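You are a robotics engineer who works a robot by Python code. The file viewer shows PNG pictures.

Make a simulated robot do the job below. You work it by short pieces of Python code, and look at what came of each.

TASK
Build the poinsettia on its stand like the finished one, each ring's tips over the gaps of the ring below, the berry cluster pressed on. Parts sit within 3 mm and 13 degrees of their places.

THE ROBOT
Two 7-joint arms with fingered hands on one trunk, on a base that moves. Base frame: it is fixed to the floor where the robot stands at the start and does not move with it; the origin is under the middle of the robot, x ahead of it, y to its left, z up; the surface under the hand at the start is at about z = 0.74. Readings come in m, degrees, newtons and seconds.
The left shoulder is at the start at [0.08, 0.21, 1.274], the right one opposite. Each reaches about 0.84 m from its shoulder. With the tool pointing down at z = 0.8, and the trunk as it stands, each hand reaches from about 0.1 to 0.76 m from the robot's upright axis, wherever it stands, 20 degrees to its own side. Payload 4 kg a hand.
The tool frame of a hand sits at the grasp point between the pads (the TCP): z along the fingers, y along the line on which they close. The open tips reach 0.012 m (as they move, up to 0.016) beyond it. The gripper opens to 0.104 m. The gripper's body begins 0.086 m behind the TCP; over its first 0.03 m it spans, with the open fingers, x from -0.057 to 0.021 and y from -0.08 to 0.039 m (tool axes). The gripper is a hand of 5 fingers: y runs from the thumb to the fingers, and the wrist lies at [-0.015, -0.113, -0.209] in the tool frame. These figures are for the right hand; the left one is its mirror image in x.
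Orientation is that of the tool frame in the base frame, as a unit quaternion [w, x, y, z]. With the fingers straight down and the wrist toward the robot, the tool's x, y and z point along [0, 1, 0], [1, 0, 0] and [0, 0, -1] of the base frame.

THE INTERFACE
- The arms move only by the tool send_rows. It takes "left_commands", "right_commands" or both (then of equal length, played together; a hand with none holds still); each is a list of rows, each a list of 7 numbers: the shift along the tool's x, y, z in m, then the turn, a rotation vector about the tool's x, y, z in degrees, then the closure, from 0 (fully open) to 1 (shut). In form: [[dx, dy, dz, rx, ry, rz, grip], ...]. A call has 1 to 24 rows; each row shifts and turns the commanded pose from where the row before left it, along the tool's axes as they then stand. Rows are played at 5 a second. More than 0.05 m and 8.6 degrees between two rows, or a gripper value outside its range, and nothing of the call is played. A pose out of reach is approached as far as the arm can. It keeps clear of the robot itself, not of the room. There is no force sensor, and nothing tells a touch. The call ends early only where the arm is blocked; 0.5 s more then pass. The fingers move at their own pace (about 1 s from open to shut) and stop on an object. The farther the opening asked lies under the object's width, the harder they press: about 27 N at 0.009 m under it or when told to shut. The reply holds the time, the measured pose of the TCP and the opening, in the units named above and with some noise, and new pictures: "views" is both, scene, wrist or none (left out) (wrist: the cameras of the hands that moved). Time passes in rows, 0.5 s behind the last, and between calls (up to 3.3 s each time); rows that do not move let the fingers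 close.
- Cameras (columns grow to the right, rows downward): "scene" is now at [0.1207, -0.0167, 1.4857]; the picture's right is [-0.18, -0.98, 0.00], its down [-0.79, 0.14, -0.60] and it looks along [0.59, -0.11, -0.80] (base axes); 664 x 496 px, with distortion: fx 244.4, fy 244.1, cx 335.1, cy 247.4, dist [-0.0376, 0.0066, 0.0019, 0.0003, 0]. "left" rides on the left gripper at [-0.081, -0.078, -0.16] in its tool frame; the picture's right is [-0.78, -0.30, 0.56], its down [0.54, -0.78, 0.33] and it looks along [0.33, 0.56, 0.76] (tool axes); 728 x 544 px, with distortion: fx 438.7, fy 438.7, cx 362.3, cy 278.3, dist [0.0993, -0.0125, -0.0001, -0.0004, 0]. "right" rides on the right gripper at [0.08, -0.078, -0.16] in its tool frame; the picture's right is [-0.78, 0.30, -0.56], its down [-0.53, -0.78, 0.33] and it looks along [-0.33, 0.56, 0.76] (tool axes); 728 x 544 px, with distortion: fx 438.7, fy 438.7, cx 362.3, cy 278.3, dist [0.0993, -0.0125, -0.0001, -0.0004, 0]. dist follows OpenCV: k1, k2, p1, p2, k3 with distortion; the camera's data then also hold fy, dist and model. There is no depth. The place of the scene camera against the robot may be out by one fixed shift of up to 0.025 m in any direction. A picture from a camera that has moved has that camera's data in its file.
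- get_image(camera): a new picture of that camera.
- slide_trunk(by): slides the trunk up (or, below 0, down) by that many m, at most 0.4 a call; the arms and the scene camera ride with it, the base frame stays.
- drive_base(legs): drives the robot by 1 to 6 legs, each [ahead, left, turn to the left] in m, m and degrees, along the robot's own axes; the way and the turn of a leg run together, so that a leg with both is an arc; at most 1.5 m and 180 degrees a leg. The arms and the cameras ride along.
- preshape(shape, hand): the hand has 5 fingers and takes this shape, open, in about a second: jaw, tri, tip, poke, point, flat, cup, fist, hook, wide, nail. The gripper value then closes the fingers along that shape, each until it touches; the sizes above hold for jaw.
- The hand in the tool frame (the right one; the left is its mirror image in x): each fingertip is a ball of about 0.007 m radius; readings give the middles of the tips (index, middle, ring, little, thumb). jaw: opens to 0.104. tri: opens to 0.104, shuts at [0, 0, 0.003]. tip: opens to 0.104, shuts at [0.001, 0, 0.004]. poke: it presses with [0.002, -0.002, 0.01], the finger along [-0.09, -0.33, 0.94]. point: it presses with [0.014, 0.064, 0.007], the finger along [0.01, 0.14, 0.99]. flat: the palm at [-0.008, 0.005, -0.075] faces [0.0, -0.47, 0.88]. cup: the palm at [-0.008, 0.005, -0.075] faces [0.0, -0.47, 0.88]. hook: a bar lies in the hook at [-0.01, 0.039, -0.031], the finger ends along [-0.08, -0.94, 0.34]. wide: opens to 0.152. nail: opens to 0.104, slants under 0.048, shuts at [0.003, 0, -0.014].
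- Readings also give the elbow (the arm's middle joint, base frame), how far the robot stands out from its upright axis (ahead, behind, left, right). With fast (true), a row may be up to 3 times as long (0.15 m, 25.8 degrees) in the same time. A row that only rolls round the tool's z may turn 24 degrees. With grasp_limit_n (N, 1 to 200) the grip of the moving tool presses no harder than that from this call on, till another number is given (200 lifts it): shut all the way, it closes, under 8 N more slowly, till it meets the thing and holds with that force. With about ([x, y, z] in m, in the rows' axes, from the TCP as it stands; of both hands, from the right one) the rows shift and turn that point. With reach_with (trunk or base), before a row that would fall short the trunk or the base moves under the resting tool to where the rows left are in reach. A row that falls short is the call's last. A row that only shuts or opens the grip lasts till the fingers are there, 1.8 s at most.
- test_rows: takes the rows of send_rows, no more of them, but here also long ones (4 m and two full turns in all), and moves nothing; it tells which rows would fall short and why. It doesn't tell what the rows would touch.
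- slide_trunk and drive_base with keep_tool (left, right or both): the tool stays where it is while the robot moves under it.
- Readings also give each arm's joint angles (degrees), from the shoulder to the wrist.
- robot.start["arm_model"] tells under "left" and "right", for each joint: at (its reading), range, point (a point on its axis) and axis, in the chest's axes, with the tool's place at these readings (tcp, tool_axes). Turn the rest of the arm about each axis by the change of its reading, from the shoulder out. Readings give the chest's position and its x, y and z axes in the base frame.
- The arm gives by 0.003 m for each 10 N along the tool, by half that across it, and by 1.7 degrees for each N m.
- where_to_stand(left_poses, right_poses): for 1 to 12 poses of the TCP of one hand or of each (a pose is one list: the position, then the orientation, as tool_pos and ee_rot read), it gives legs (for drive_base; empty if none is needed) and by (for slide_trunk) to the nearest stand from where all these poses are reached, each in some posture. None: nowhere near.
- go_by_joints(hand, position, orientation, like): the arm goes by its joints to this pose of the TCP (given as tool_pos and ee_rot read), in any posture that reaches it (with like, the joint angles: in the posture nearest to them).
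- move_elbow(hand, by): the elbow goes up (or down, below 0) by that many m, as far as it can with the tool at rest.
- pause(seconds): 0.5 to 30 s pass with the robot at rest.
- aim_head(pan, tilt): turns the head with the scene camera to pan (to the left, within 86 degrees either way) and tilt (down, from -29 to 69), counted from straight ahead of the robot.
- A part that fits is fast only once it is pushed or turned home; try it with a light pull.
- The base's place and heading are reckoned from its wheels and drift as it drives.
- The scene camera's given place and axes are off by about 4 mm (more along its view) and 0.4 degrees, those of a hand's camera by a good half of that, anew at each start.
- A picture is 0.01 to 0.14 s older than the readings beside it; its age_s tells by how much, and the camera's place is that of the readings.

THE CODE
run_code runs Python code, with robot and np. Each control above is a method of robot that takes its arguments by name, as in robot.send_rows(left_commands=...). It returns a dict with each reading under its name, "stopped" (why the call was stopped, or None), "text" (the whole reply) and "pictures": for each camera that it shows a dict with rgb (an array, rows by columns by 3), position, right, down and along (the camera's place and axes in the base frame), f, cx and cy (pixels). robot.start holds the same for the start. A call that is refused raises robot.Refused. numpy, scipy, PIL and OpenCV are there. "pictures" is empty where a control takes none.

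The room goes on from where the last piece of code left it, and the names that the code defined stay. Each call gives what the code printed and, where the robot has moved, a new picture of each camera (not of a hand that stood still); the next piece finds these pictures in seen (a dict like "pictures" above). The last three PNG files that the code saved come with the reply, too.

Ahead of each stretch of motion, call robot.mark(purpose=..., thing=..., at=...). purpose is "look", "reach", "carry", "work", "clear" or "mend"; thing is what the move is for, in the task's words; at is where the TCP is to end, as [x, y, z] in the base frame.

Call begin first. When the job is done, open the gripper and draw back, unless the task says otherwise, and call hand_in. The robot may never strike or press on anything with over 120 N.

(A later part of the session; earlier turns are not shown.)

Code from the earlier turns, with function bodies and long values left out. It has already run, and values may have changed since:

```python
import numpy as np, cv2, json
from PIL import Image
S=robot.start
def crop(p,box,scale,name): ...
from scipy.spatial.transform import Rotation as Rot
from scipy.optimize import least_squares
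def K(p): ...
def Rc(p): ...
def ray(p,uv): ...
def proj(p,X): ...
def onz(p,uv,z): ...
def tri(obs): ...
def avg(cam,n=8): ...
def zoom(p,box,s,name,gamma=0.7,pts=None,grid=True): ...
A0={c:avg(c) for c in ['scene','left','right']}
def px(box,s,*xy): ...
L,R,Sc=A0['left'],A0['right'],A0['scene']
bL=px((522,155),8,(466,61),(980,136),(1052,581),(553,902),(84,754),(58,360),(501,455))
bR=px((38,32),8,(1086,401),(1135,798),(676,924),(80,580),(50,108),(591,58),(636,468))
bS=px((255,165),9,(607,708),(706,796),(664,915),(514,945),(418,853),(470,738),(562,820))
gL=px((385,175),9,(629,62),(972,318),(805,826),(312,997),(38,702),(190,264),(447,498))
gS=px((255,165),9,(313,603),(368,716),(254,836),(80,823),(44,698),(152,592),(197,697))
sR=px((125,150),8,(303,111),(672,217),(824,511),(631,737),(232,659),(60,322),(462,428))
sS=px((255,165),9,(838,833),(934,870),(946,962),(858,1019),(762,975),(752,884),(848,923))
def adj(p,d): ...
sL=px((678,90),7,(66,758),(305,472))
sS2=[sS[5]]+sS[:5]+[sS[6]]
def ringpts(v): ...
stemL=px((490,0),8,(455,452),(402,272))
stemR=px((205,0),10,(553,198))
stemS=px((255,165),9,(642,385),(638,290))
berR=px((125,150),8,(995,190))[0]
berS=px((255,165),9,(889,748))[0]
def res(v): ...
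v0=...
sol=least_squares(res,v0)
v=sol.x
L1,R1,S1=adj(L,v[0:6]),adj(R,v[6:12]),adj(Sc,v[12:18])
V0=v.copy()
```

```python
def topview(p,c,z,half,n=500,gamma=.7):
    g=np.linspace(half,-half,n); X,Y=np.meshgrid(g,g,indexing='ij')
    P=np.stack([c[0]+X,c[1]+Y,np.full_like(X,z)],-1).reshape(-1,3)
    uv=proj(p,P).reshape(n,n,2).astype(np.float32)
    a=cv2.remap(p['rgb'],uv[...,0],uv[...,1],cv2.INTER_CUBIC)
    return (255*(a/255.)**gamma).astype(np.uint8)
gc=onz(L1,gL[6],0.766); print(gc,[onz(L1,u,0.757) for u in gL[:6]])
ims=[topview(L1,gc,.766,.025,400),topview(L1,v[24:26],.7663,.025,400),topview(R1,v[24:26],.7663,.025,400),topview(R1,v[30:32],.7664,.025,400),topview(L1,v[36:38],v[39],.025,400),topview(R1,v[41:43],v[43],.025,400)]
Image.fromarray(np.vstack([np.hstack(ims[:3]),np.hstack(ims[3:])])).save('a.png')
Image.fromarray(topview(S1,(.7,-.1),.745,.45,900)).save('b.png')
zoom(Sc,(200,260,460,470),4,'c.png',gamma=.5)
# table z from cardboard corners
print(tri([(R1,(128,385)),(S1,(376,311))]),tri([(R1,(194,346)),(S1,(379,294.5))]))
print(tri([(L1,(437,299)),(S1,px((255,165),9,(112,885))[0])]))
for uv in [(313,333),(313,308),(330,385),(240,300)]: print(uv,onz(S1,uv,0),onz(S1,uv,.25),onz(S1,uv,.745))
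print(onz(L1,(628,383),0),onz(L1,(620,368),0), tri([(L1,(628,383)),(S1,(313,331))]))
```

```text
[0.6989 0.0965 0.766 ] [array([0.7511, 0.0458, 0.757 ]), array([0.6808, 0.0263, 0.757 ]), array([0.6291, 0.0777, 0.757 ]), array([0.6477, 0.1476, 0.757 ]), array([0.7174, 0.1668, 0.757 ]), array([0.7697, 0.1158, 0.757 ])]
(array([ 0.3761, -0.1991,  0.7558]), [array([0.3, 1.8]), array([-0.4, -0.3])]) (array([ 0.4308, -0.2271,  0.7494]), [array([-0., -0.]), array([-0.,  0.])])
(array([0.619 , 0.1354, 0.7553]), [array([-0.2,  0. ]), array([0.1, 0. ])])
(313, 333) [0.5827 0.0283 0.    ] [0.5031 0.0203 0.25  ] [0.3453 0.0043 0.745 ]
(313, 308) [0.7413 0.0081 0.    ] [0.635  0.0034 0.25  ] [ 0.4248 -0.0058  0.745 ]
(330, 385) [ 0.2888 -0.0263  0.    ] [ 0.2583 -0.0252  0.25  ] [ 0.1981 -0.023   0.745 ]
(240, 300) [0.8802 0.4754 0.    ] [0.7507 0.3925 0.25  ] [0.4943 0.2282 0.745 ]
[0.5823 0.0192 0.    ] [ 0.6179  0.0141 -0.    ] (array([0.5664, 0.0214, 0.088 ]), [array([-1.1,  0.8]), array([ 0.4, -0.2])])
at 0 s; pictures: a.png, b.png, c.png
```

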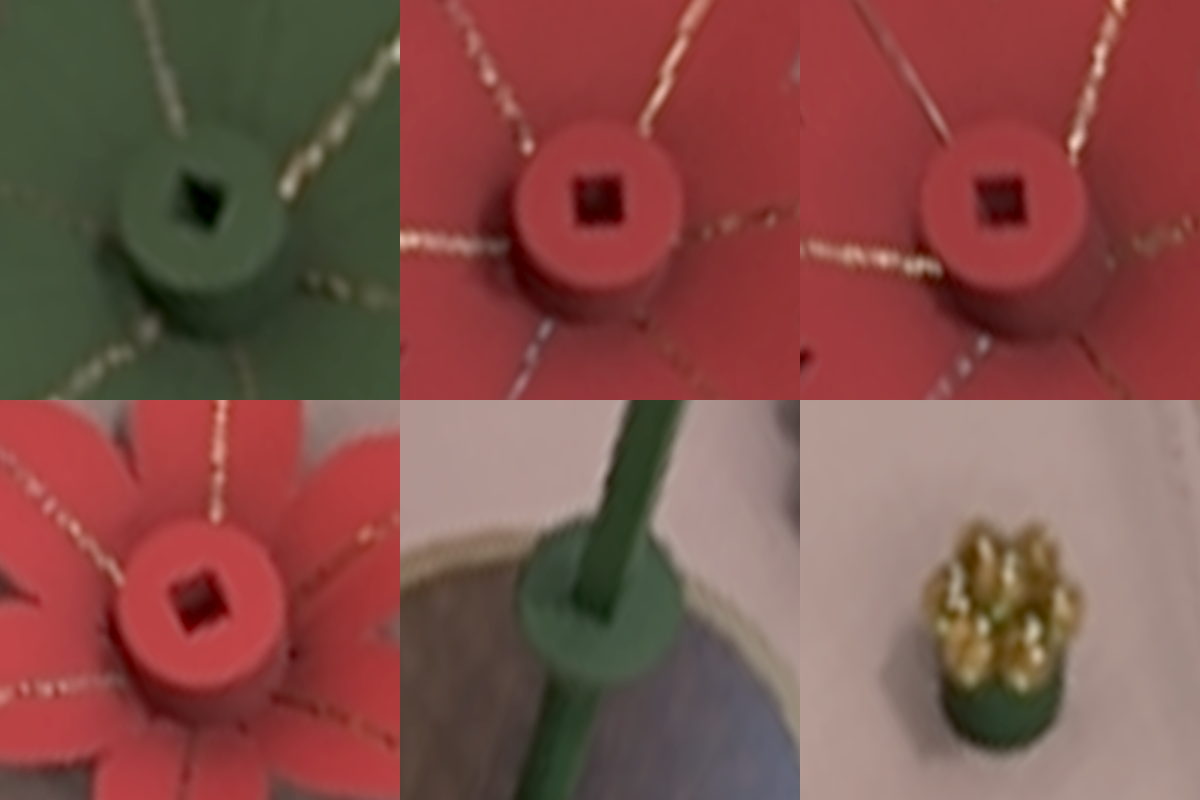

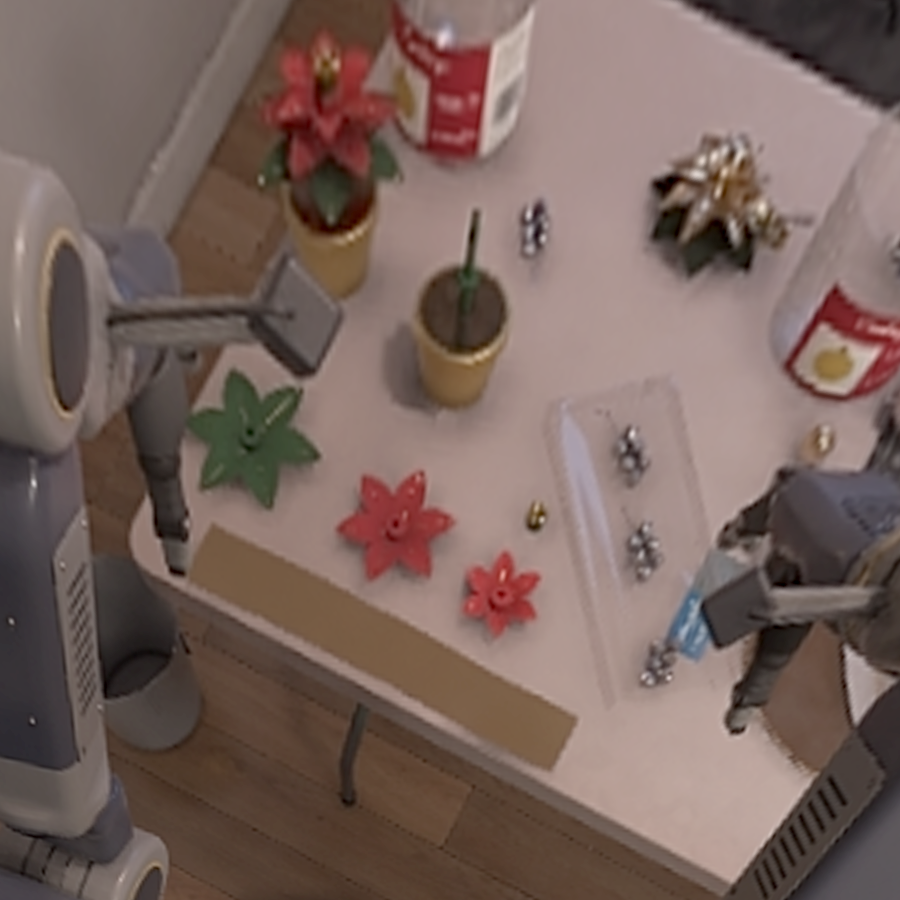

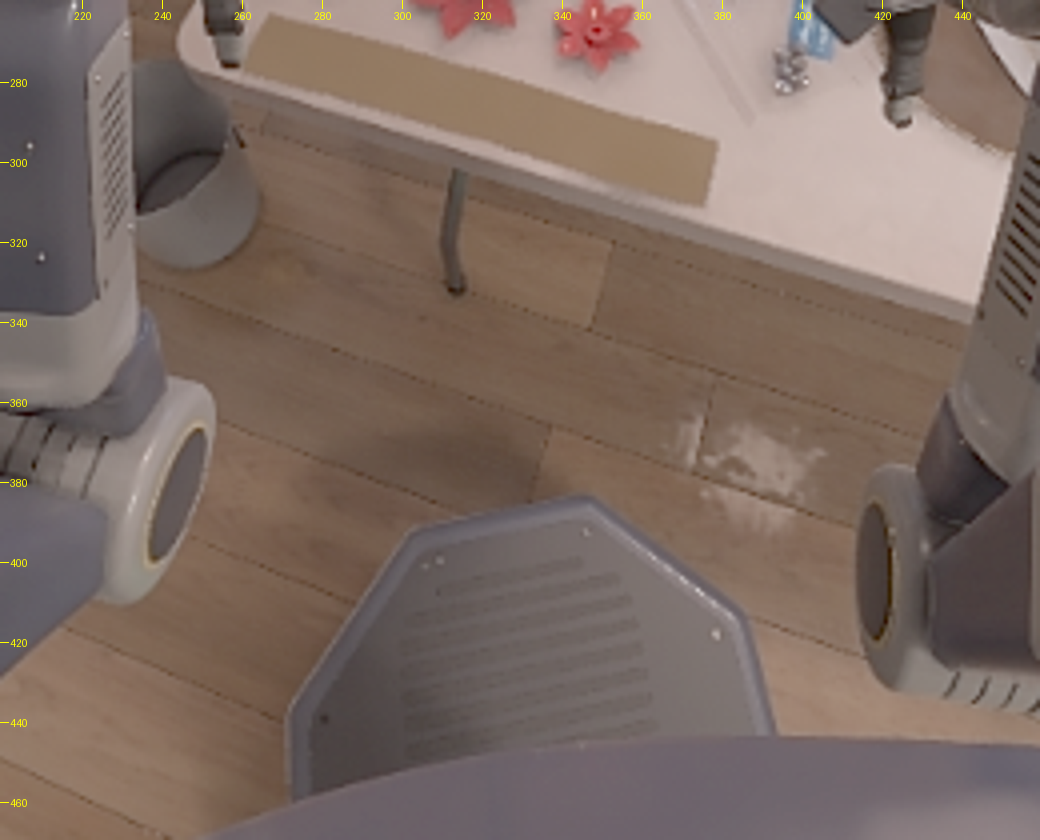

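```python
fb=px((350,0),8,(272,228))[0]; fs=px((255,165),9,(318,140))[0]
Xf,e=tri([(L1,fb),(S1,fs)]); print('finished berry',Xf,e)
gtL=px((350,0),8,(882,287),(630,750),(205,910)); gtS=px((255,165),9,(484,266),(350,343),(197,308))
for a,b in zip(gtL,gtS):
    X,e=tri([(L1,a),(S1,b)]); d=X-Xf; print(X,e,np.hypot(*d[:2]),np.degrees(np.arctan2(d[1],d[0])))
def onrad(p,uv,c,rad,z0):
    zs=np.linspace(z0-.04,z0+.04,801); Xs=np.array([onz(p,uv,z) for z in zs]); rr=np.hypot(Xs[:,0]-c[0],Xs[:,1]-c[1]); i=np.argmin(abs(rr-rad)); d=Xs[i]-c
    return Xs[i],rr[i],np.degrees(np.arctan2(d[1],d[0]))
for uv in [(165,345),(110,410),(285,160)]: print('wall',onz(S1,uv,0))
print('jar1',onz(S1,(317,183),.75),'jar2',onz(S1,(414,208),.75))
def qy(phi):
    c,s=np.cos(np.radians(phi)),np.sin(np.radians(phi))
    return np.array([[-s,c,0],[c,s,0],[0,0,-1.]]).T
def quat(Rm): q=Rot.from_matrix(Rm).as_quat(); return [q[3],q[0],q[1],q[2]]
def rmat(q): return Rot.from_quat([q[1],q[2],q[3],q[0]]).as_matrix()
print(qy(0),quat(qy(0)))
AM=S['arm_model']
def fk(h,q):
    m=AM[h]; T=np.eye(4); pts=[]
    for i in range(7):
        a=np.array(m['axis'][i]);a=a/np.linalg.norm(a);p=np.array(m['point'][i]); pts.append(T[:3,:3]@p+T[:3,3])
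        Ri=Rot.from_rotvec(a*np.radians(q[i]-m['at'][i])).as_matrix(); Ti=np.eye(4);Ti[:3,:3]=Ri;Ti[:3,3]=p-Ri@p; T=T@Ti
    return T[:3,:3]@np.array(m['tcp'])+T[:3,3],T[:3,:3]@np.array(m['tool_axes']).T,np.array(pts)
def ik(h,X,Rm,base,q0=None):
    bx,by,bh,cz=base; Rb=Rot.from_euler('z',bh,degrees=True).as_matrix()
    Xc=Rb.T@(np.array(X)-[bx,by,cz]);Rcx=Rb.T@Rm; q0=np.array(AM[h]['at'] if q0 is None else q0); rg=np.array(AM[h]['range'])
    def f(q):
        p,Rr,_=fk(h,q); return np.r_[(p-Xc)*1000,Rot.from_matrix(Rr.T@Rcx).as_rotvec()*300,(q-q0)*.01]
    s=least_squares(f,np.clip(q0,rg[:,0]+.1,rg[:,1]-.1),bounds=(rg[:,0],rg[:,1]))
    return np.round(s.x),round(np.linalg.norm(s.fun[:6]),1),np.round(fk(h,s.x)[2][3]@Rb.T+[bx,by,cz],2)
base=(.2,.03,-14,1.275)
for h,X,phis in [('left',[.699,.0965,.765],[0,-30,-60]),('left',[.767,-.104,.93],[0,-30,-60]),('right',[.767,-.104,.93],[-40,-15,15,45]),('right',[.61,-.045,.765],[-60,-30,0,45]),('right',[.543,-.148,.765],[-30,0,30,70])]:
    for ph in phis: print(h,X,ph,*ik(h,X,qy(ph),base))
```

```text
finished berry [0.8819 0.0143 0.9015] [array([-0.1,  0. ]), array([0., 0.])]
[ 0.8458 -0.0486  0.852 ] [array([-0.9, -0.2]), array([0.2, 0.2])] 0.07255077633989968 -119.84577112402242
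[0.846  0.0137 0.8171] [array([-1.1, -0.1]), array([0.3, 0.2])] 0.03589366386982902 -178.9632507618899
[0.8698 0.0805 0.8281] [array([ 0.6, -0.7]), array([-0.3,  0.1])] 0.06720694985475235 100.33268557909093
wall [0.6622 0.9084 0.    ]
wall [0.3649 1.1269 0.    ]
wall [2.4051 0.0945 0.    ]
jar1 [ 1.0351 -0.1017  0.75  ] jar2 [ 0.796  -0.4917  0.75  ]
[[-0.  1.  0.]
 [ 1.  0.  0.]
 [ 0.  0. -1.]] [np.float64(0.0), np.float64(0.7071067811865475), np.float64(0.7071067811865475), np.float64(0.0)]
left [0.699, 0.0965, 0.765] 0 [ -9.  -0.   1.  86. -16. -52.  28.] 0.0 [0.31 0.22 0.98]
left [0.699, 0.0965, 0.765] -30 [ -3.   1.   7.  85.  15. -52. -26.] 0.0 [0.31 0.22 0.97]
left [0.699, 0.0965, 0.765] -60 [  3.   9.  10.  77.  32. -69. -67.] 0.0 [0.35 0.21 0.98]
left [0.767, -0.104, 0.93] 0 [-24.  38.  -8.  70. -21. -82.  44.] 0.0 [0.46 0.11 1.03]
left [0.767, -0.104, 0.93] -30 [-18.  35.  -6.  75.  -1. -73.   8.] 0.0 [0.46 0.14 1.02]
left [0.767, -0.104, 0.93] -60 [-13.  38.  -2.  69.  20. -76. -30.] 0.0 [0.48 0.14 1.03]
right [0.767, -0.104, 0.93] -40 [-24.  43. -16.  63. -22. -88.  61.] 0.0 [ 0.41 -0.17  1.04]
right [0.767, -0.104, 0.93] -15 [-18.  37. -15.  72. -11. -77.  33.] 0.0 [ 0.39 -0.18  1.03]
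right [0.767, -0.104, 0.93] 15 [-12.  37. -13.  73.  11. -72.  -4.] 0.0 [ 0.39 -0.2   1.02]
right [0.767, -0.104, 0.93] 45 [ -9.  43.  -8.  63.  30. -77. -42.] 0.0 [ 0.41 -0.21  1.04]
right [0.61, -0.045, 0.765] -60 [-36.  23. -24.  61. -27. -92. 105.] 0.0 [ 0.32 -0.16  0.99]
right [0.61, -0.045, 0.765] -30 [-24.  12. -30.  75. -30. -74.  76.] 0.0 [ 0.27 -0.19  0.98]
right [0.61, -0.045, 0.765] 0 [-14.   5. -29.  82. -18. -54.  35.] 0.0 [ 0.23 -0.2   0.97]
right [0.61, -0.045, 0.765] 45 [ -5.   8. -22.  78.  26. -56. -40.] 0.0 [ 0.25 -0.2   0.98]
right [0.543, -0.148, 0.765] -30 [ -0. -12. -29.  94. -35. -60.  55.] 0.0 [ 0.15 -0.18  0.98]
right [0.543, -0.148, 0.765] 0 [  7. -16. -21.  98.  -6. -46.   1.] 0.0 [ 0.13 -0.16  0.99]
right [0.543, -0.148, 0.765] 30 [  7. -10. -12.  94.  25. -57. -48.] 0.0 [ 0.16 -0.17  0.98]
right [0.543, -0.148, 0.765] 70 [  9.   4. -11.  82.  38. -82. -86.] 0.0 [ 0.22 -0.2   0.97]
at 0 s; pictures: none, as the robot has not moved
```

```python
robot.mark(purpose="reach",thing="green leaf ring",at=[0.699,0.097,0.766])
r=robot.drive_base(legs=[[0.202,0.005,-14]]); print(r['text'])
r=robot.preshape(shape='tri',hand='left'); print(r['text']); cur=r
```

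```text
t: 2.3
left_tool_pos: [0.657, -0.0359, 1.061]
left_ee_rot: [-0.002, 0.789, 0.614, 0.0]
left_opening: 0.1038
left_shape: jaw
left_fingertips: [[-0.0062, 0.0573, 0.0031], [0.0115, 0.0595, 0.0039], [0.0282, 0.0599, -0.0006], [0.0433, 0.0579, -0.0194], [-0.0003, -0.0585, 0.0021]]
left_joint angles: [-16.5, 30.0, -6.0, 119.2, -11.4, -114.0, 14.7]
left_elbow: [0.4463, 0.0981, 1.005]
right_tool_pos: [0.5013, -0.3604, 1.0087]
right_ee_rot: [-0.001, 0.789, 0.615, 0.0]
right_opening: 0.1036
right_shape: jaw
right_fingertips: [[0.0058, 0.0583, 0.0033], [-0.0115, 0.0589, 0.0041], [-0.028, 0.0586, -0.0007], [-0.0431, 0.0567, -0.0186], [0.0002, -0.0586, 0.0023]]
right_joint angles: [19.8, 6.7, -0.5, 133.9, 11.9, -104.8, -12.5]
right_elbow: [0.2434, -0.2509, 0.9716]
trunk travel left (down, up): [-0.649, 0.191]
robot x, y, heading: [0.1996, -0.0227, -14.1]
stands out: [0.522, 0.27, 0.29, 0.321]
chest position: [0.2041, -0.0195, 1.2745]
chest axes: [[0.9695, -0.2451, -0.002], [0.2451, 0.9695, 0.0004], [0.0019, -0.0009, 1.0]]
head pan, tilt: [-10.3, 53.4]
t: 3.2
left_tool_pos: [0.6568, -0.036, 1.061]
left_ee_rot: [-0.002, 0.789, 0.614, 0.0]
left_opening: 0.1022
left_shape: tri
left_fingertips: [[-0.0081, 0.0577, 0.0036], [0.0089, 0.0584, 0.0042], [0.0267, -0.008, -0.0497], [0.0367, -0.0096, -0.0556], [-0.0002, -0.0606, 0.0016]]
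left_joint angles: [-16.5, 30.0, -6.0, 119.1, -11.4, -114.0, 14.7]
left_elbow: [0.4463, 0.0981, 1.005]
right_tool_pos: [0.5011, -0.3605, 1.0087]
right_ee_rot: [-0.001, 0.789, 0.615, 0.0]
right_opening: 0.1036
right_shape: jaw
right_fingertips: [[0.0058, 0.0583, 0.0033], [-0.0115, 0.0589, 0.0041], [-0.028, 0.0586, -0.0007], [-0.0431, 0.0567, -0.0186], [0.0002, -0.0586, 0.0023]]
right_joint angles: [19.8, 6.7, -0.5, 133.8, 11.9, -104.8, -12.5]
right_elbow: [0.2434, -0.2509, 0.9716]
trunk travel left (down, up): [-0.649, 0.191]
robot x, y, heading: [0.1996, -0.0227, -14.1]
stands out: [0.522, 0.27, 0.29, 0.321]
chest position: [0.2038, -0.0194, 1.2745]
chest axes: [[0.9695, -0.2451, -0.0018], [0.2451, 0.9695, 0.0004], [0.0017, -0.0008, 1.0]]
head pan, tilt: [-10.3, 53.4]
at 3 s; pictures: scene, right, left
```

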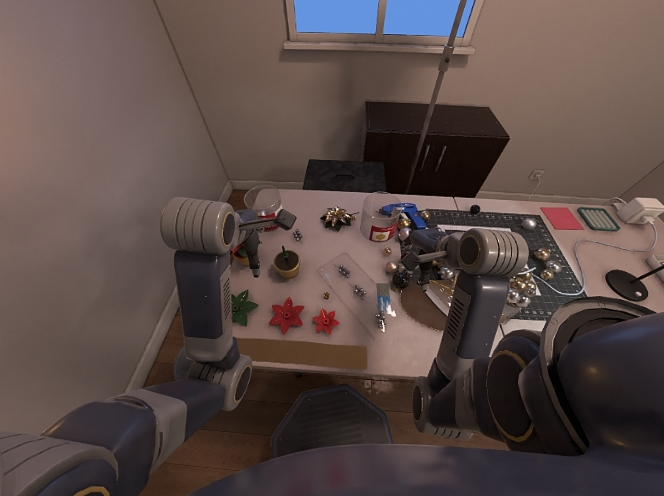

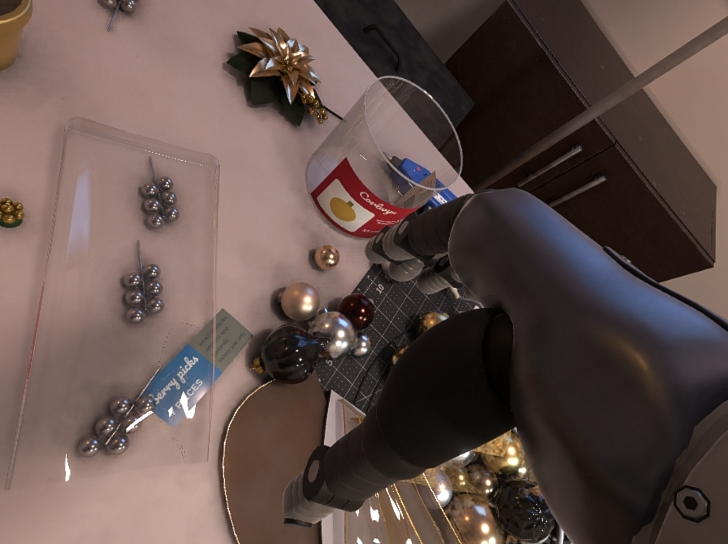

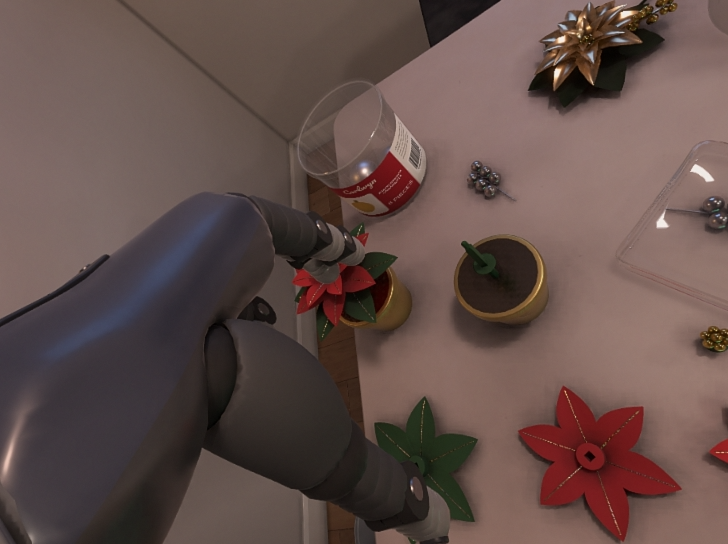

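```python
A1={c:avg(c) for c in ['scene','left','right']}
for c in A1: print(c,{k:A1[c][k] for k in ['position','right','down','along']})
zoom(A1['left'],(450,228,520,298),14,'a.png',gamma=.55)
zoom(A1['left'],(510,378,690,544),6,'b.png')
zoom(A1['left'],(285,220,415,345),8,'c.png')
```

```text
scene {'position': array([ 0.3148, -0.0646,  1.4858]), 'right': array([-0.4153, -0.9097, -0.0001]), 'down': array([-0.731 ,  0.3337, -0.5952]), 'along': array([ 0.5415, -0.2471, -0.8035])}
left {'position': array([ 0.5621, -0.095 ,  1.2217]), 'right': array([-0.4771, -0.6798, -0.557 ]), 'down': array([-0.6225,  0.7087, -0.3319]), 'along': array([ 0.6203,  0.1883, -0.7613])}
right {'position': array([ 0.4471, -0.265 ,  1.167 ]), 'right': array([ 0.0972, -0.8256,  0.5558]), 'down': array([-0.8861, -0.3262, -0.3295]), 'along': array([ 0.4533, -0.4605, -0.7632])}
at 3 s; pictures: a.png, b.png, c.png
```

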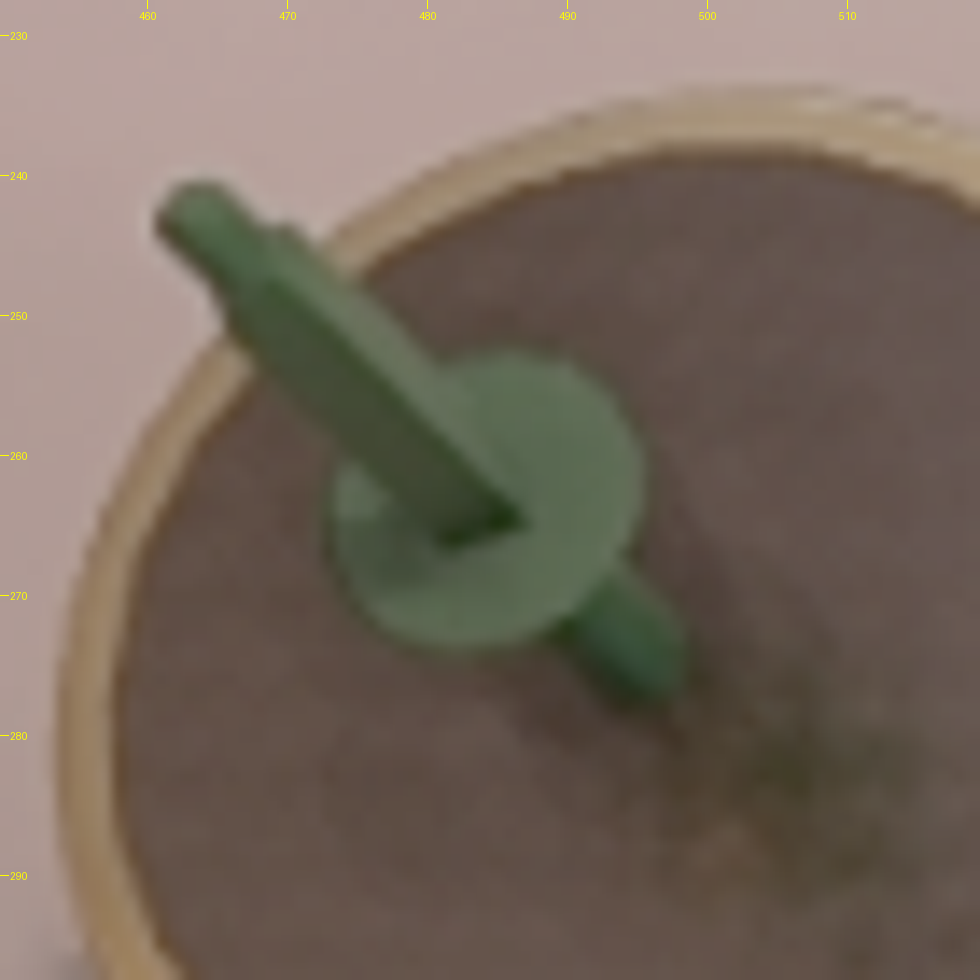

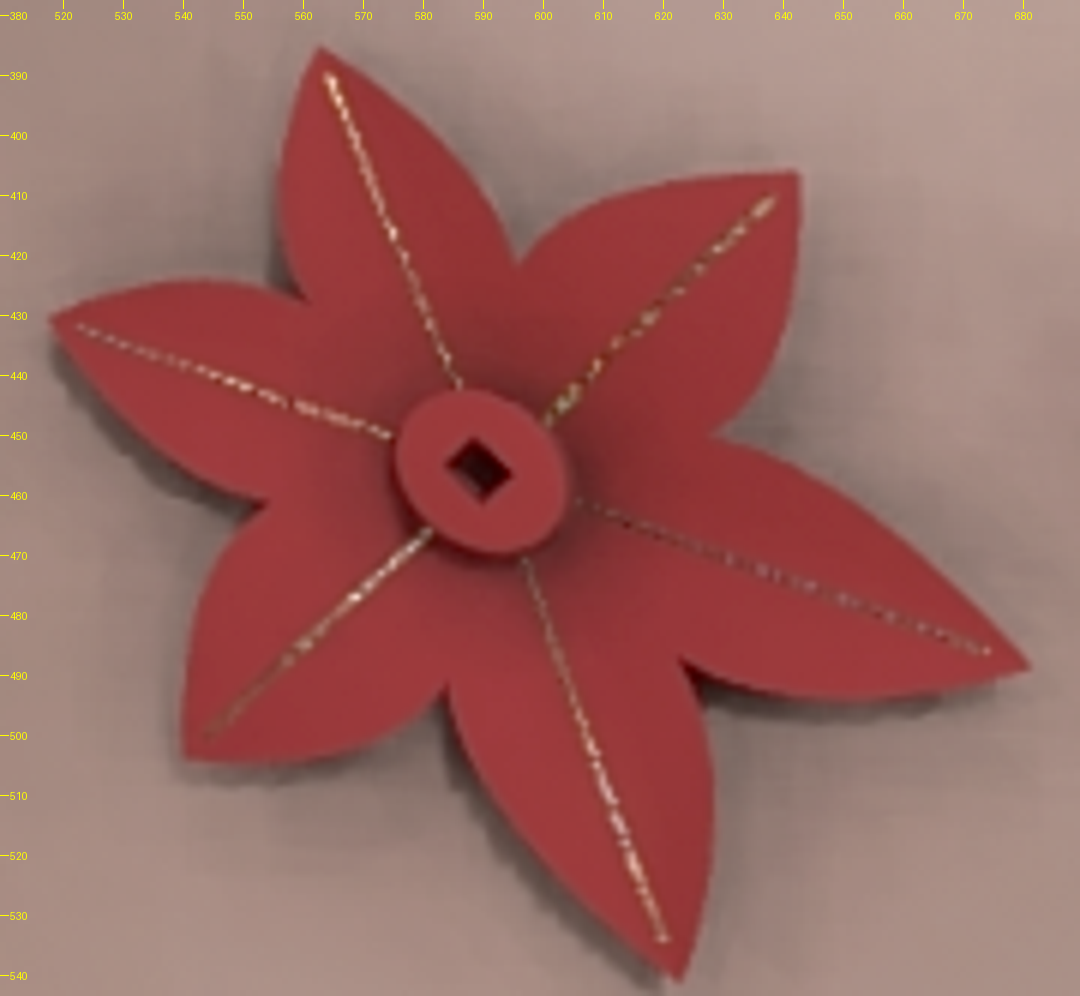

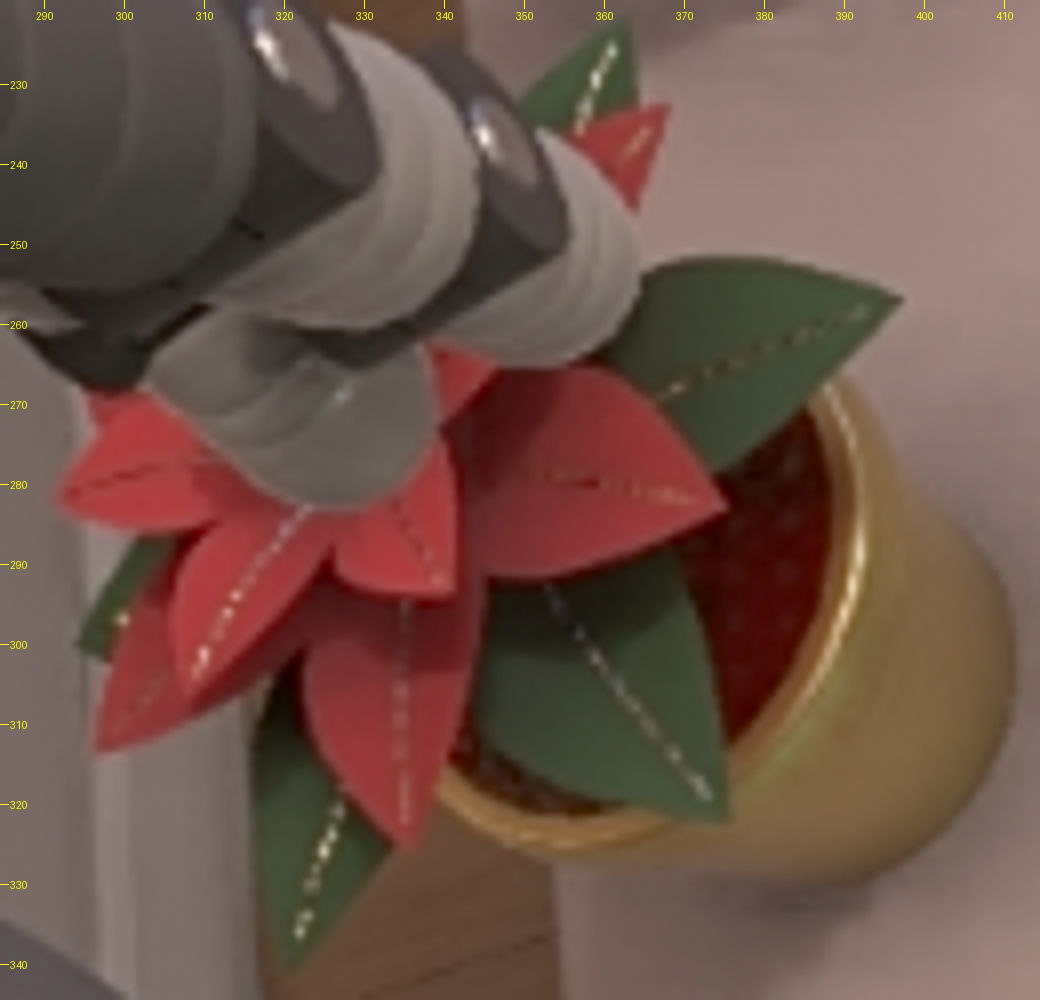

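```python
print({k:cur[k] for k in cur if k not in('text','pictures')})
VW={}  # name -> (picture, camera, predrive)
OB=[]  # (view, object, key, uv, sigma)
def view(name,p,cam,pre=False): VW[name]=(p,cam,pre)
def obs(vn,ob,keys,uvs,sig=.4):
    for k,u in zip(keys,uvs):
        if u is not None: OB.append((vn,ob,k,np.array(u,float),sig))
for n,c in [('L0','left'),('R0','right'),('S0','scene')]: view(n,A0[c],c,True)
for n,c in [('L1','left'),('R1','right'),('S1','scene')]: view(n,A1[c],c)
K7=[0,1,2,3,4,5,'h']
obs('L0','green',K7,gL);obs('S0','green',K7,gS,.5);obs('L0','big',K7,bL);obs('R0','big',K7,bR);obs('S0','big',K7,bS,.5)
obs('R0','small',K7,sR);obs('S0','small',K7,sS2,.5);obs('L0','small',[0,1],sL,.5)
obs('L0','stem',['foot','col'],stemL,.7);obs('R0','stem',['foot'],stemR,.7);obs('S0','stem',['col','top'],stemS,.7)
obs('R0','berry',['c'],[berR],.7);obs('S0','berry',['c'],[berS],.7)
obs('L1','big',K7,px((510,378),6,(320,44),(801,171),(1033,667),(680,984),(183,760),(46,318),(479,470)))
obs('L1','stem',['top','col','foot'],px((450,228),14,(194,212),(484,500),(640,655)),.4)
obs('L1','stem',['q0','q1'],px((450,228),14,(440,549),(527,523)),.5)
obs('L0','fin',['top',2,3,4],[fb]+gtL,.6);obs('S0','fin',['top',2,3,4],[fs]+gtS,.6)
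obs('L1','fin',[1,2,3,4,5],px((285,220),8,(625,12),(906,298),(732,823),(290,975),(73,645)),.6)
zoom(A1['left'],(368,388,488,530),7,'a.png')
zoom(A1['left'],(690,315,728,480),6,'b.png')
zoom(A1['scene'],(222,235,352,345),8,'c.png')
```

```text
{'stopped': None, 't': 3.2, 'left_tool_pos': [0.6568, -0.036, 1.061], 'left_ee_rot': [-0.002, 0.789, 0.614, 0.0], 'left_opening': 0.1022, 'left_shape': 'tri', 'left_fingertips': [[-0.0081, 0.0577, 0.0036], [0.0089, 0.0584, 0.0042], [0.0267, -0.008, -0.0497], [0.0367, -0.0096, -0.0556], [-0.0002, -0.0606, 0.0016]], 'left_joint angles': [-16.5, 30.0, -6.0, 119.1, -11.4, -114.0, 14.7], 'left_elbow': [0.4463, 0.0981, 1.005], 'right_tool_pos': [0.5011, -0.3605, 1.0087], 'right_ee_rot': [-0.001, 0.789, 0.615, 0.0], 'right_opening': 0.1036, 'right_shape': 'jaw', 'right_fingertips': [[0.0058, 0.0583, 0.0033], [-0.0115, 0.0589, 0.0041], [-0.028, 0.0586, -0.0007], [-0.0431, 0.0567, -0.0186], [0.0002, -0.0586, 0.0023]], 'right_joint angles': [19.8, 6.7, -0.5, 133.8, 11.9, -104.8, -12.5], 'right_elbow': [0.2434, -0.2509, 0.9716], 'trunk travel left (down, up)': [-0.649, 0.191], 'robot x, y, heading': [0.1996, -0.0227, -14.1], 'stands out': [0.522, 0.27, 0.29, 0.321], 'chest position': [0.2038, -0.0194, 1.2745], 'chest axes': [[0.9695, -0.2451, -0.0018], [0.2451, 0.9695, 0.0004], [0.0017, -0.0008, 1.0]], 'head pan, tilt': [-10.3, 53.4]}
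at 3 s; pictures: a.png, b.png, c.png
```

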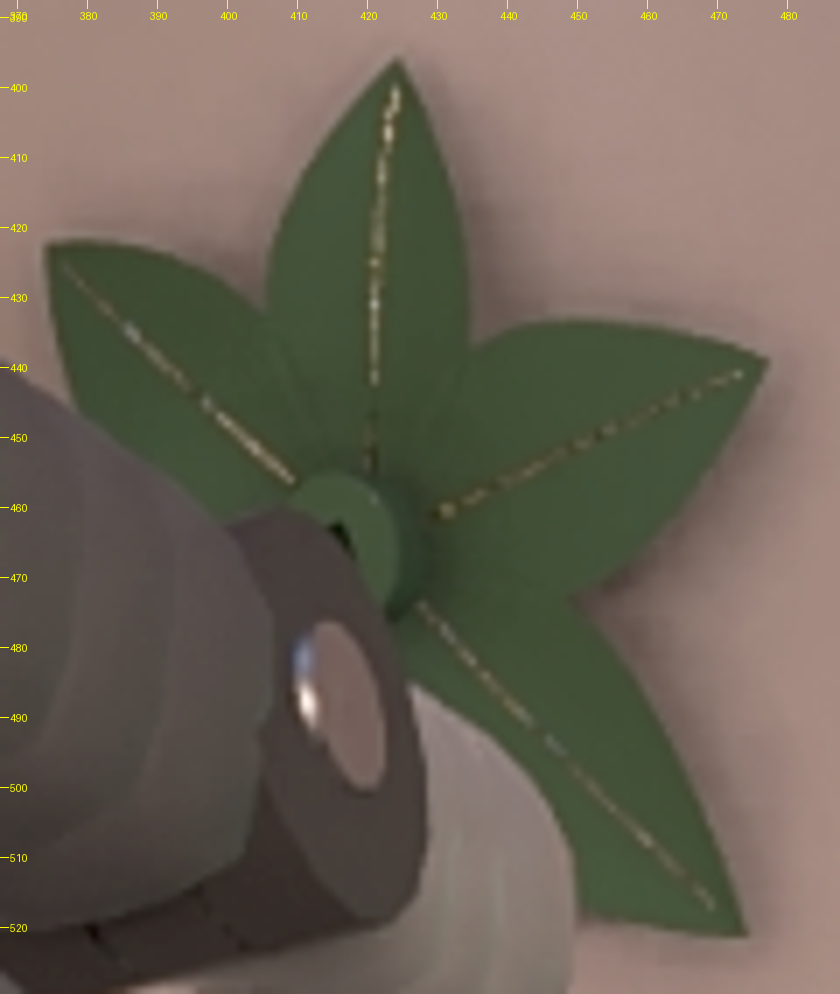

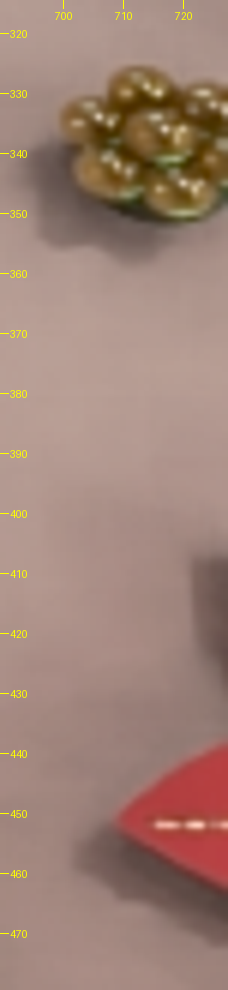

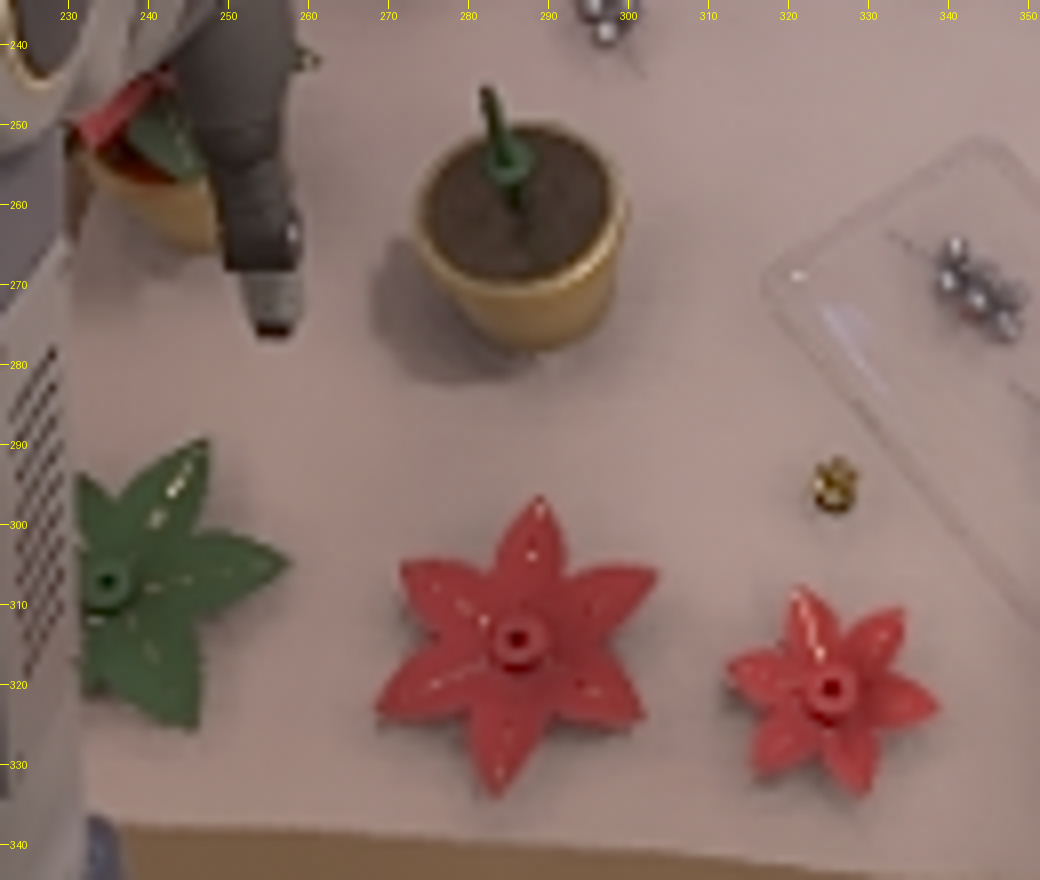

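```python
obs('L1','green',[0,1,2,5],px((368,388),7,(398,56),(771,360),(749,938),(43,243)))
obs('L1','small',[0],px((690,315),6,(112,823)),.5)
obs('L1','berry',['c'],px((690,315),6,(160,135)),.7)
obs('S1','green',[0,1,2,'h'],px((222,235),8,(208,436),(295,563),(196,733),(107,581)),.5)
obs('S1','big',K7,px((222,235),8,(540,492),(661,570),(648,719),(495,802),(373,714),(399,564),(518,639)),.5)
obs('S1','small',K7,px((222,235),8,(722,666),(798,584),(906,607),(944,707),(866,800),(754,781),(831,688)),.5)
obs('S1','stem',['top','col'],px((222,235),8,(487,90),(507,160)),.5)
obs('S1','berry',['c'],px((222,235),8,(836,480)),.7)
PAR={'mleft':np.zeros(6),'mright':np.zeros(6),'mscene':np.zeros(6),'pre':np.zeros(3),
 'green':np.array([.699,.0965,.757,.766,.072,-.78]),'big':V0[24:30].copy(),'small':V0[30:36].copy(),
 'stem':np.array([.767,-.104,.817,.848,.9,np.radians(-15),.0025]),'berry':V0[41:44].copy(),'fin':np.array([.88,.014,.84,.90,.072,0.])}
def campose(vn,P):
    p,cam,pre=VW[vn]; m=P['m'+cam]; Rm=Rc(p); pos=p['position']+Rm@m[:3]; Rm=Rm@Rot.from_rotvec(m[3:]).as_matrix()
    if cam=='scene': pos=p['position']+m[:3]
    if 'v'+vn in P:
        d=P['v'+vn]; pos=pos+d[:3]; Rm=Rot.from_rotvec(d[3:]).as_matrix()@Rm
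    if pre:
        Rz=Rot.from_euler('z',P['pre'][2]).as_matrix(); pos=Rz@pos+[P['pre'][0],P['pre'][1],0]; Rm=Rz@Rm
    q=dict(p); q['position']=pos; q['right'],q['down'],q['along']=Rm.T; return q
def fixp(p,P=None):
    # picture with the fitted mount correction
    P=P or PAR; VW['_']=(p,p['cam'],False); q=campose('_',P); del VW['_']; return q
def pt(ob,k,P):
    v=P[ob]
    if ob.startswith('berry'): return v[:3]
    if ob.startswith('stem'):
        if k in('foot','col','top'): return np.array([v[0],v[1],v[2+('foot','col','top').index(k)]])
        a=v[5]+np.radians(135+90*int(k[1])); return np.array([v[0]+v[6]*1.414*np.cos(a),v[1]+v[6]*1.414*np.sin(a),v[3]])
    if k in('h','top'): return np.array([v[0],v[1],v[3]])
    a=v[5]-k*np.pi/3; return np.array([v[0]+v[4]*np.cos(a),v[1]+v[4]*np.sin(a),v[2]])
def fproj(p,X):
    Xc=(np.atleast_2d(X)-p['position'])@Rc(p); x=Xc[:,0]/Xc[:,2];y=Xc[:,1]/Xc[:,2]; k1,k2,p1,p2,k3=p['dist']; r2=x*x+y*y; g=1+k1*r2+k2*r2*r2
    return np.stack([p['f']*(x*g+2*p1*x*y+p2*(r2+2*x*x))+p['cx'],p['fy']*(y*g+p1*(r2+2*y*y)+2*p2*x*y)+p['cy']],-1)
def solve(show=2.5):
    for vn in VW: PAR.setdefault('v'+vn,np.zeros(6))
    keys=list(PAR); sz=np.cumsum([0]+[len(PAR[k]) for k in keys])
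    un=lambda x:{k:x[sz[i]:sz[i+1]] for i,k in enumerate(keys)}
    def f(x):
        P=un(x); o=[P['mleft']/np.repeat([.002,.003],3),P['mright']/np.repeat([.002,.003],3),P['mscene']/np.repeat([.013,.006],3),P['pre']/[.006,.006,.01]]
        o+=[P['v'+vn]/np.repeat([.0002,.0005],3) for vn in VW]
        C={vn:campose(vn,P) for vn in VW}
        o+=[(fproj(C[vn],pt(ob,k,P))[0]-uv)/s for vn,ob,k,uv,s in OB]
        return np.concatenate(o)
    s=least_squares(f,np.concatenate([PAR[k] for k in keys]),x_scale=.001,loss='soft_l1',f_scale=2,max_nfev=30)
    PAR.update({k:v.copy() for k,v in un(s.x).items()}); sd=un(np.sqrt(np.diag(np.linalg.pinv(s.jac.T@s.jac))))
    print('cost',round(s.cost,1),len(OB)*2)
    for k in keys:
        if k[0]!='v': print(k,PAR[k],'sd',sd[k], np.round(np.degrees(PAR[k][5]),1) if len(PAR[k])>5 and k[0]!='m' else '')
    e=s.fun[-2*len(OB):].reshape(-1,2)
    for o,ee in zip(OB,e):
        if np.abs(ee).max()>show: print('  res',o[:3],ee*o[4])
solve()
```

```text
cost 33.0 220
mleft [ 0.001  -0.0013  0.003  -0.0008 -0.0015  0.0006] sd [0.0019 0.0016 0.002  0.002  0.0024 0.002 ] 
mright [ 0.0002  0.0002 -0.0027  0.0001 -0.0005  0.0008] sd [0.0017 0.0017 0.002  0.0024 0.0025 0.0023] 
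mscene [-0.0107 -0.0014  0.0077 -0.0038  0.0016 -0.0051] sd [0.0031 0.0031 0.0051 0.0036 0.0034 0.0027] 
pre [ 0.0069 -0.0009 -0.0005] sd [0.0024 0.0016 0.0017] 
green [ 0.7065  0.0957  0.7574  0.7658  0.0725 -0.7814] sd [0.0035 0.0039 0.0064 0.0063 0.001  0.0035] -44.8
big [ 0.6188 -0.0463  0.7622  0.7644  0.0608 -0.4509] sd [0.0025 0.0023 0.0063 0.0063 0.0008 0.0027] -25.8
small [ 0.5514 -0.1489  0.7653  0.7641  0.043   0.949 ] sd [0.002  0.0017 0.0062 0.0063 0.0006 0.0042] 54.4
stem [ 0.7743 -0.1049  0.817   0.8481  0.897  -0.6151  0.0029] sd [0.0043 0.0019 0.0057 0.0054 0.0048 0.0947 0.0003] -35.2
berry [ 0.6294 -0.1841  0.7655] sd [0.0027 0.0018 0.0064] 
fin [0.8808 0.0144 0.855  0.9067 0.0725 0.0377] sd [0.0057 0.003  0.0053 0.0047 0.001  0.005 ] 2.2
at 3 s; pictures: none, as the robot has not moved
```

```python
GR={'left':0.,'right':0.}
def pose(h): return np.array(cur[h+'_tool_pos']),rmat(cur[h+'_ee_rot'])
def yaw(Rm): return np.degrees(np.arctan2(Rm[1,1],Rm[0,1]))
CMD={h:pose(h) for h in GR}
from scipy.interpolate import PchipInterpolator
def plan(h,way,R1=None,g1=None,step=.04,n=None,rspan=(0,1),gspan=(0,1),ease=True):
    p0,R0=CMD[h]; R1=R0 if R1 is None else R1; g0=GR[h]; g1=g0 if g1 is None else g1
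    W=np.vstack([p0]+[np.array(w,float) for w in way]); d=np.r_[0,np.cumsum(np.maximum(np.linalg.norm(np.diff(W,axis=0),axis=1),1e-6))]
    sp=PchipInterpolator(d/d[-1],W); rv=Rot.from_matrix(R0.T@R1).as_rotvec()
    k=1.5 if ease else 1
    if n is None: n=max(1,int(np.ceil(k*max(d[-1]/step,np.degrees(np.linalg.norm(rv))/8/(rspan[1]-rspan[0])))))
    out=[]
    for i in range(1,n+1):
        t=i/n; s=t*t*(3-2*t) if ease else t
        fr=np.clip((s-rspan[0])/(rspan[1]-rspan[0]),0,1); fg=np.clip((s-gspan[0])/(gspan[1]-gspan[0]),0,1)
        out.append((sp(s),R0@Rot.from_rotvec(rv*fr).as_matrix(),g0+(g1-g0)*fg))
    return out
def rows(h,pl):
    p,Rm=CMD[h]; o=[]
    for q,Rq,g in pl:
        o.append([float(x) for x in np.r_[Rm.T@(q-p),np.degrees(Rot.from_matrix(Rm.T@Rq).as_rotvec()),np.clip(g,0,1)]]); p,Rm=q,Rq
    return o
def status(h):
    p,Rm=pose(h); print(h,'t',cur['t'],'pos',p,'yaw %.2f'%yaw(Rm),'z',Rm[:,2],'open',cur[h+'_opening'],'cmd-meas',np.round((CMD[h][0]-p)*1000,1),'stopped',cur['stopped']); print('   tips',cur[h+'_fingertips'],'q',cur[h+'_joint angles'],'chest',cur['chest position'])
def go(left=None,right=None,**kw):
    global cur
    pls={h:pl for h,pl in (('left',left),('right',right)) if pl}; n=max(len(p) for p in pls.values())
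    pls={h:pl+[pl[-1]]*(n-len(pl)) for h,pl in pls.items()}
    for i in range(0,n,24):
        cur=robot.send_rows(**{h+'_commands':rows(h,pl[i:i+24]) for h,pl in pls.items()},**kw)
        for h,pl in pls.items(): q=pl[i:i+24][-1]; CMD[h]=(q[0],q[1]); GR[h]=q[2]
        if cur['stopped']: print(cur['text']); break
    for h in pls: status(h)
def snap(name,cam,n=6):
    p=avg(cam,n); p['cam']=cam; p['tool']=pose(cam) if cam!='scene' else None; view(name,p,cam); return p
robot.mark(purpose="reach",thing="green leaf ring",at=[0.7065,0.0957,0.766])
go(left=plan('left',[[.7065,.0957,.808]],qy(-1),.58))
L2=snap('L2','left')
zoom(L2,(230,200,590,544),3,'a.png')
```

```text
left t 6.6 pos [0.7079 0.0953 0.8088] yaw -1.21 z [-0.     -0.0028 -1.    ] open 0.0426 cmd-meas [-1.4  0.4 -0.8] stopped None
   tips [[-0.0083, 0.0288, 0.0046], [0.0088, 0.0286, 0.004], [0.0247, -0.0068, -0.0546], [0.0364, -0.0077, -0.0618], [0.0001, -0.0298, 0.0022]] q [-2.1, -2.1, 5.1, 96.6, -6.7, -58.1, 11.8] chest [0.2044, -0.0188, 1.2745]
at 7 s; pictures: scene, left, a.png
```

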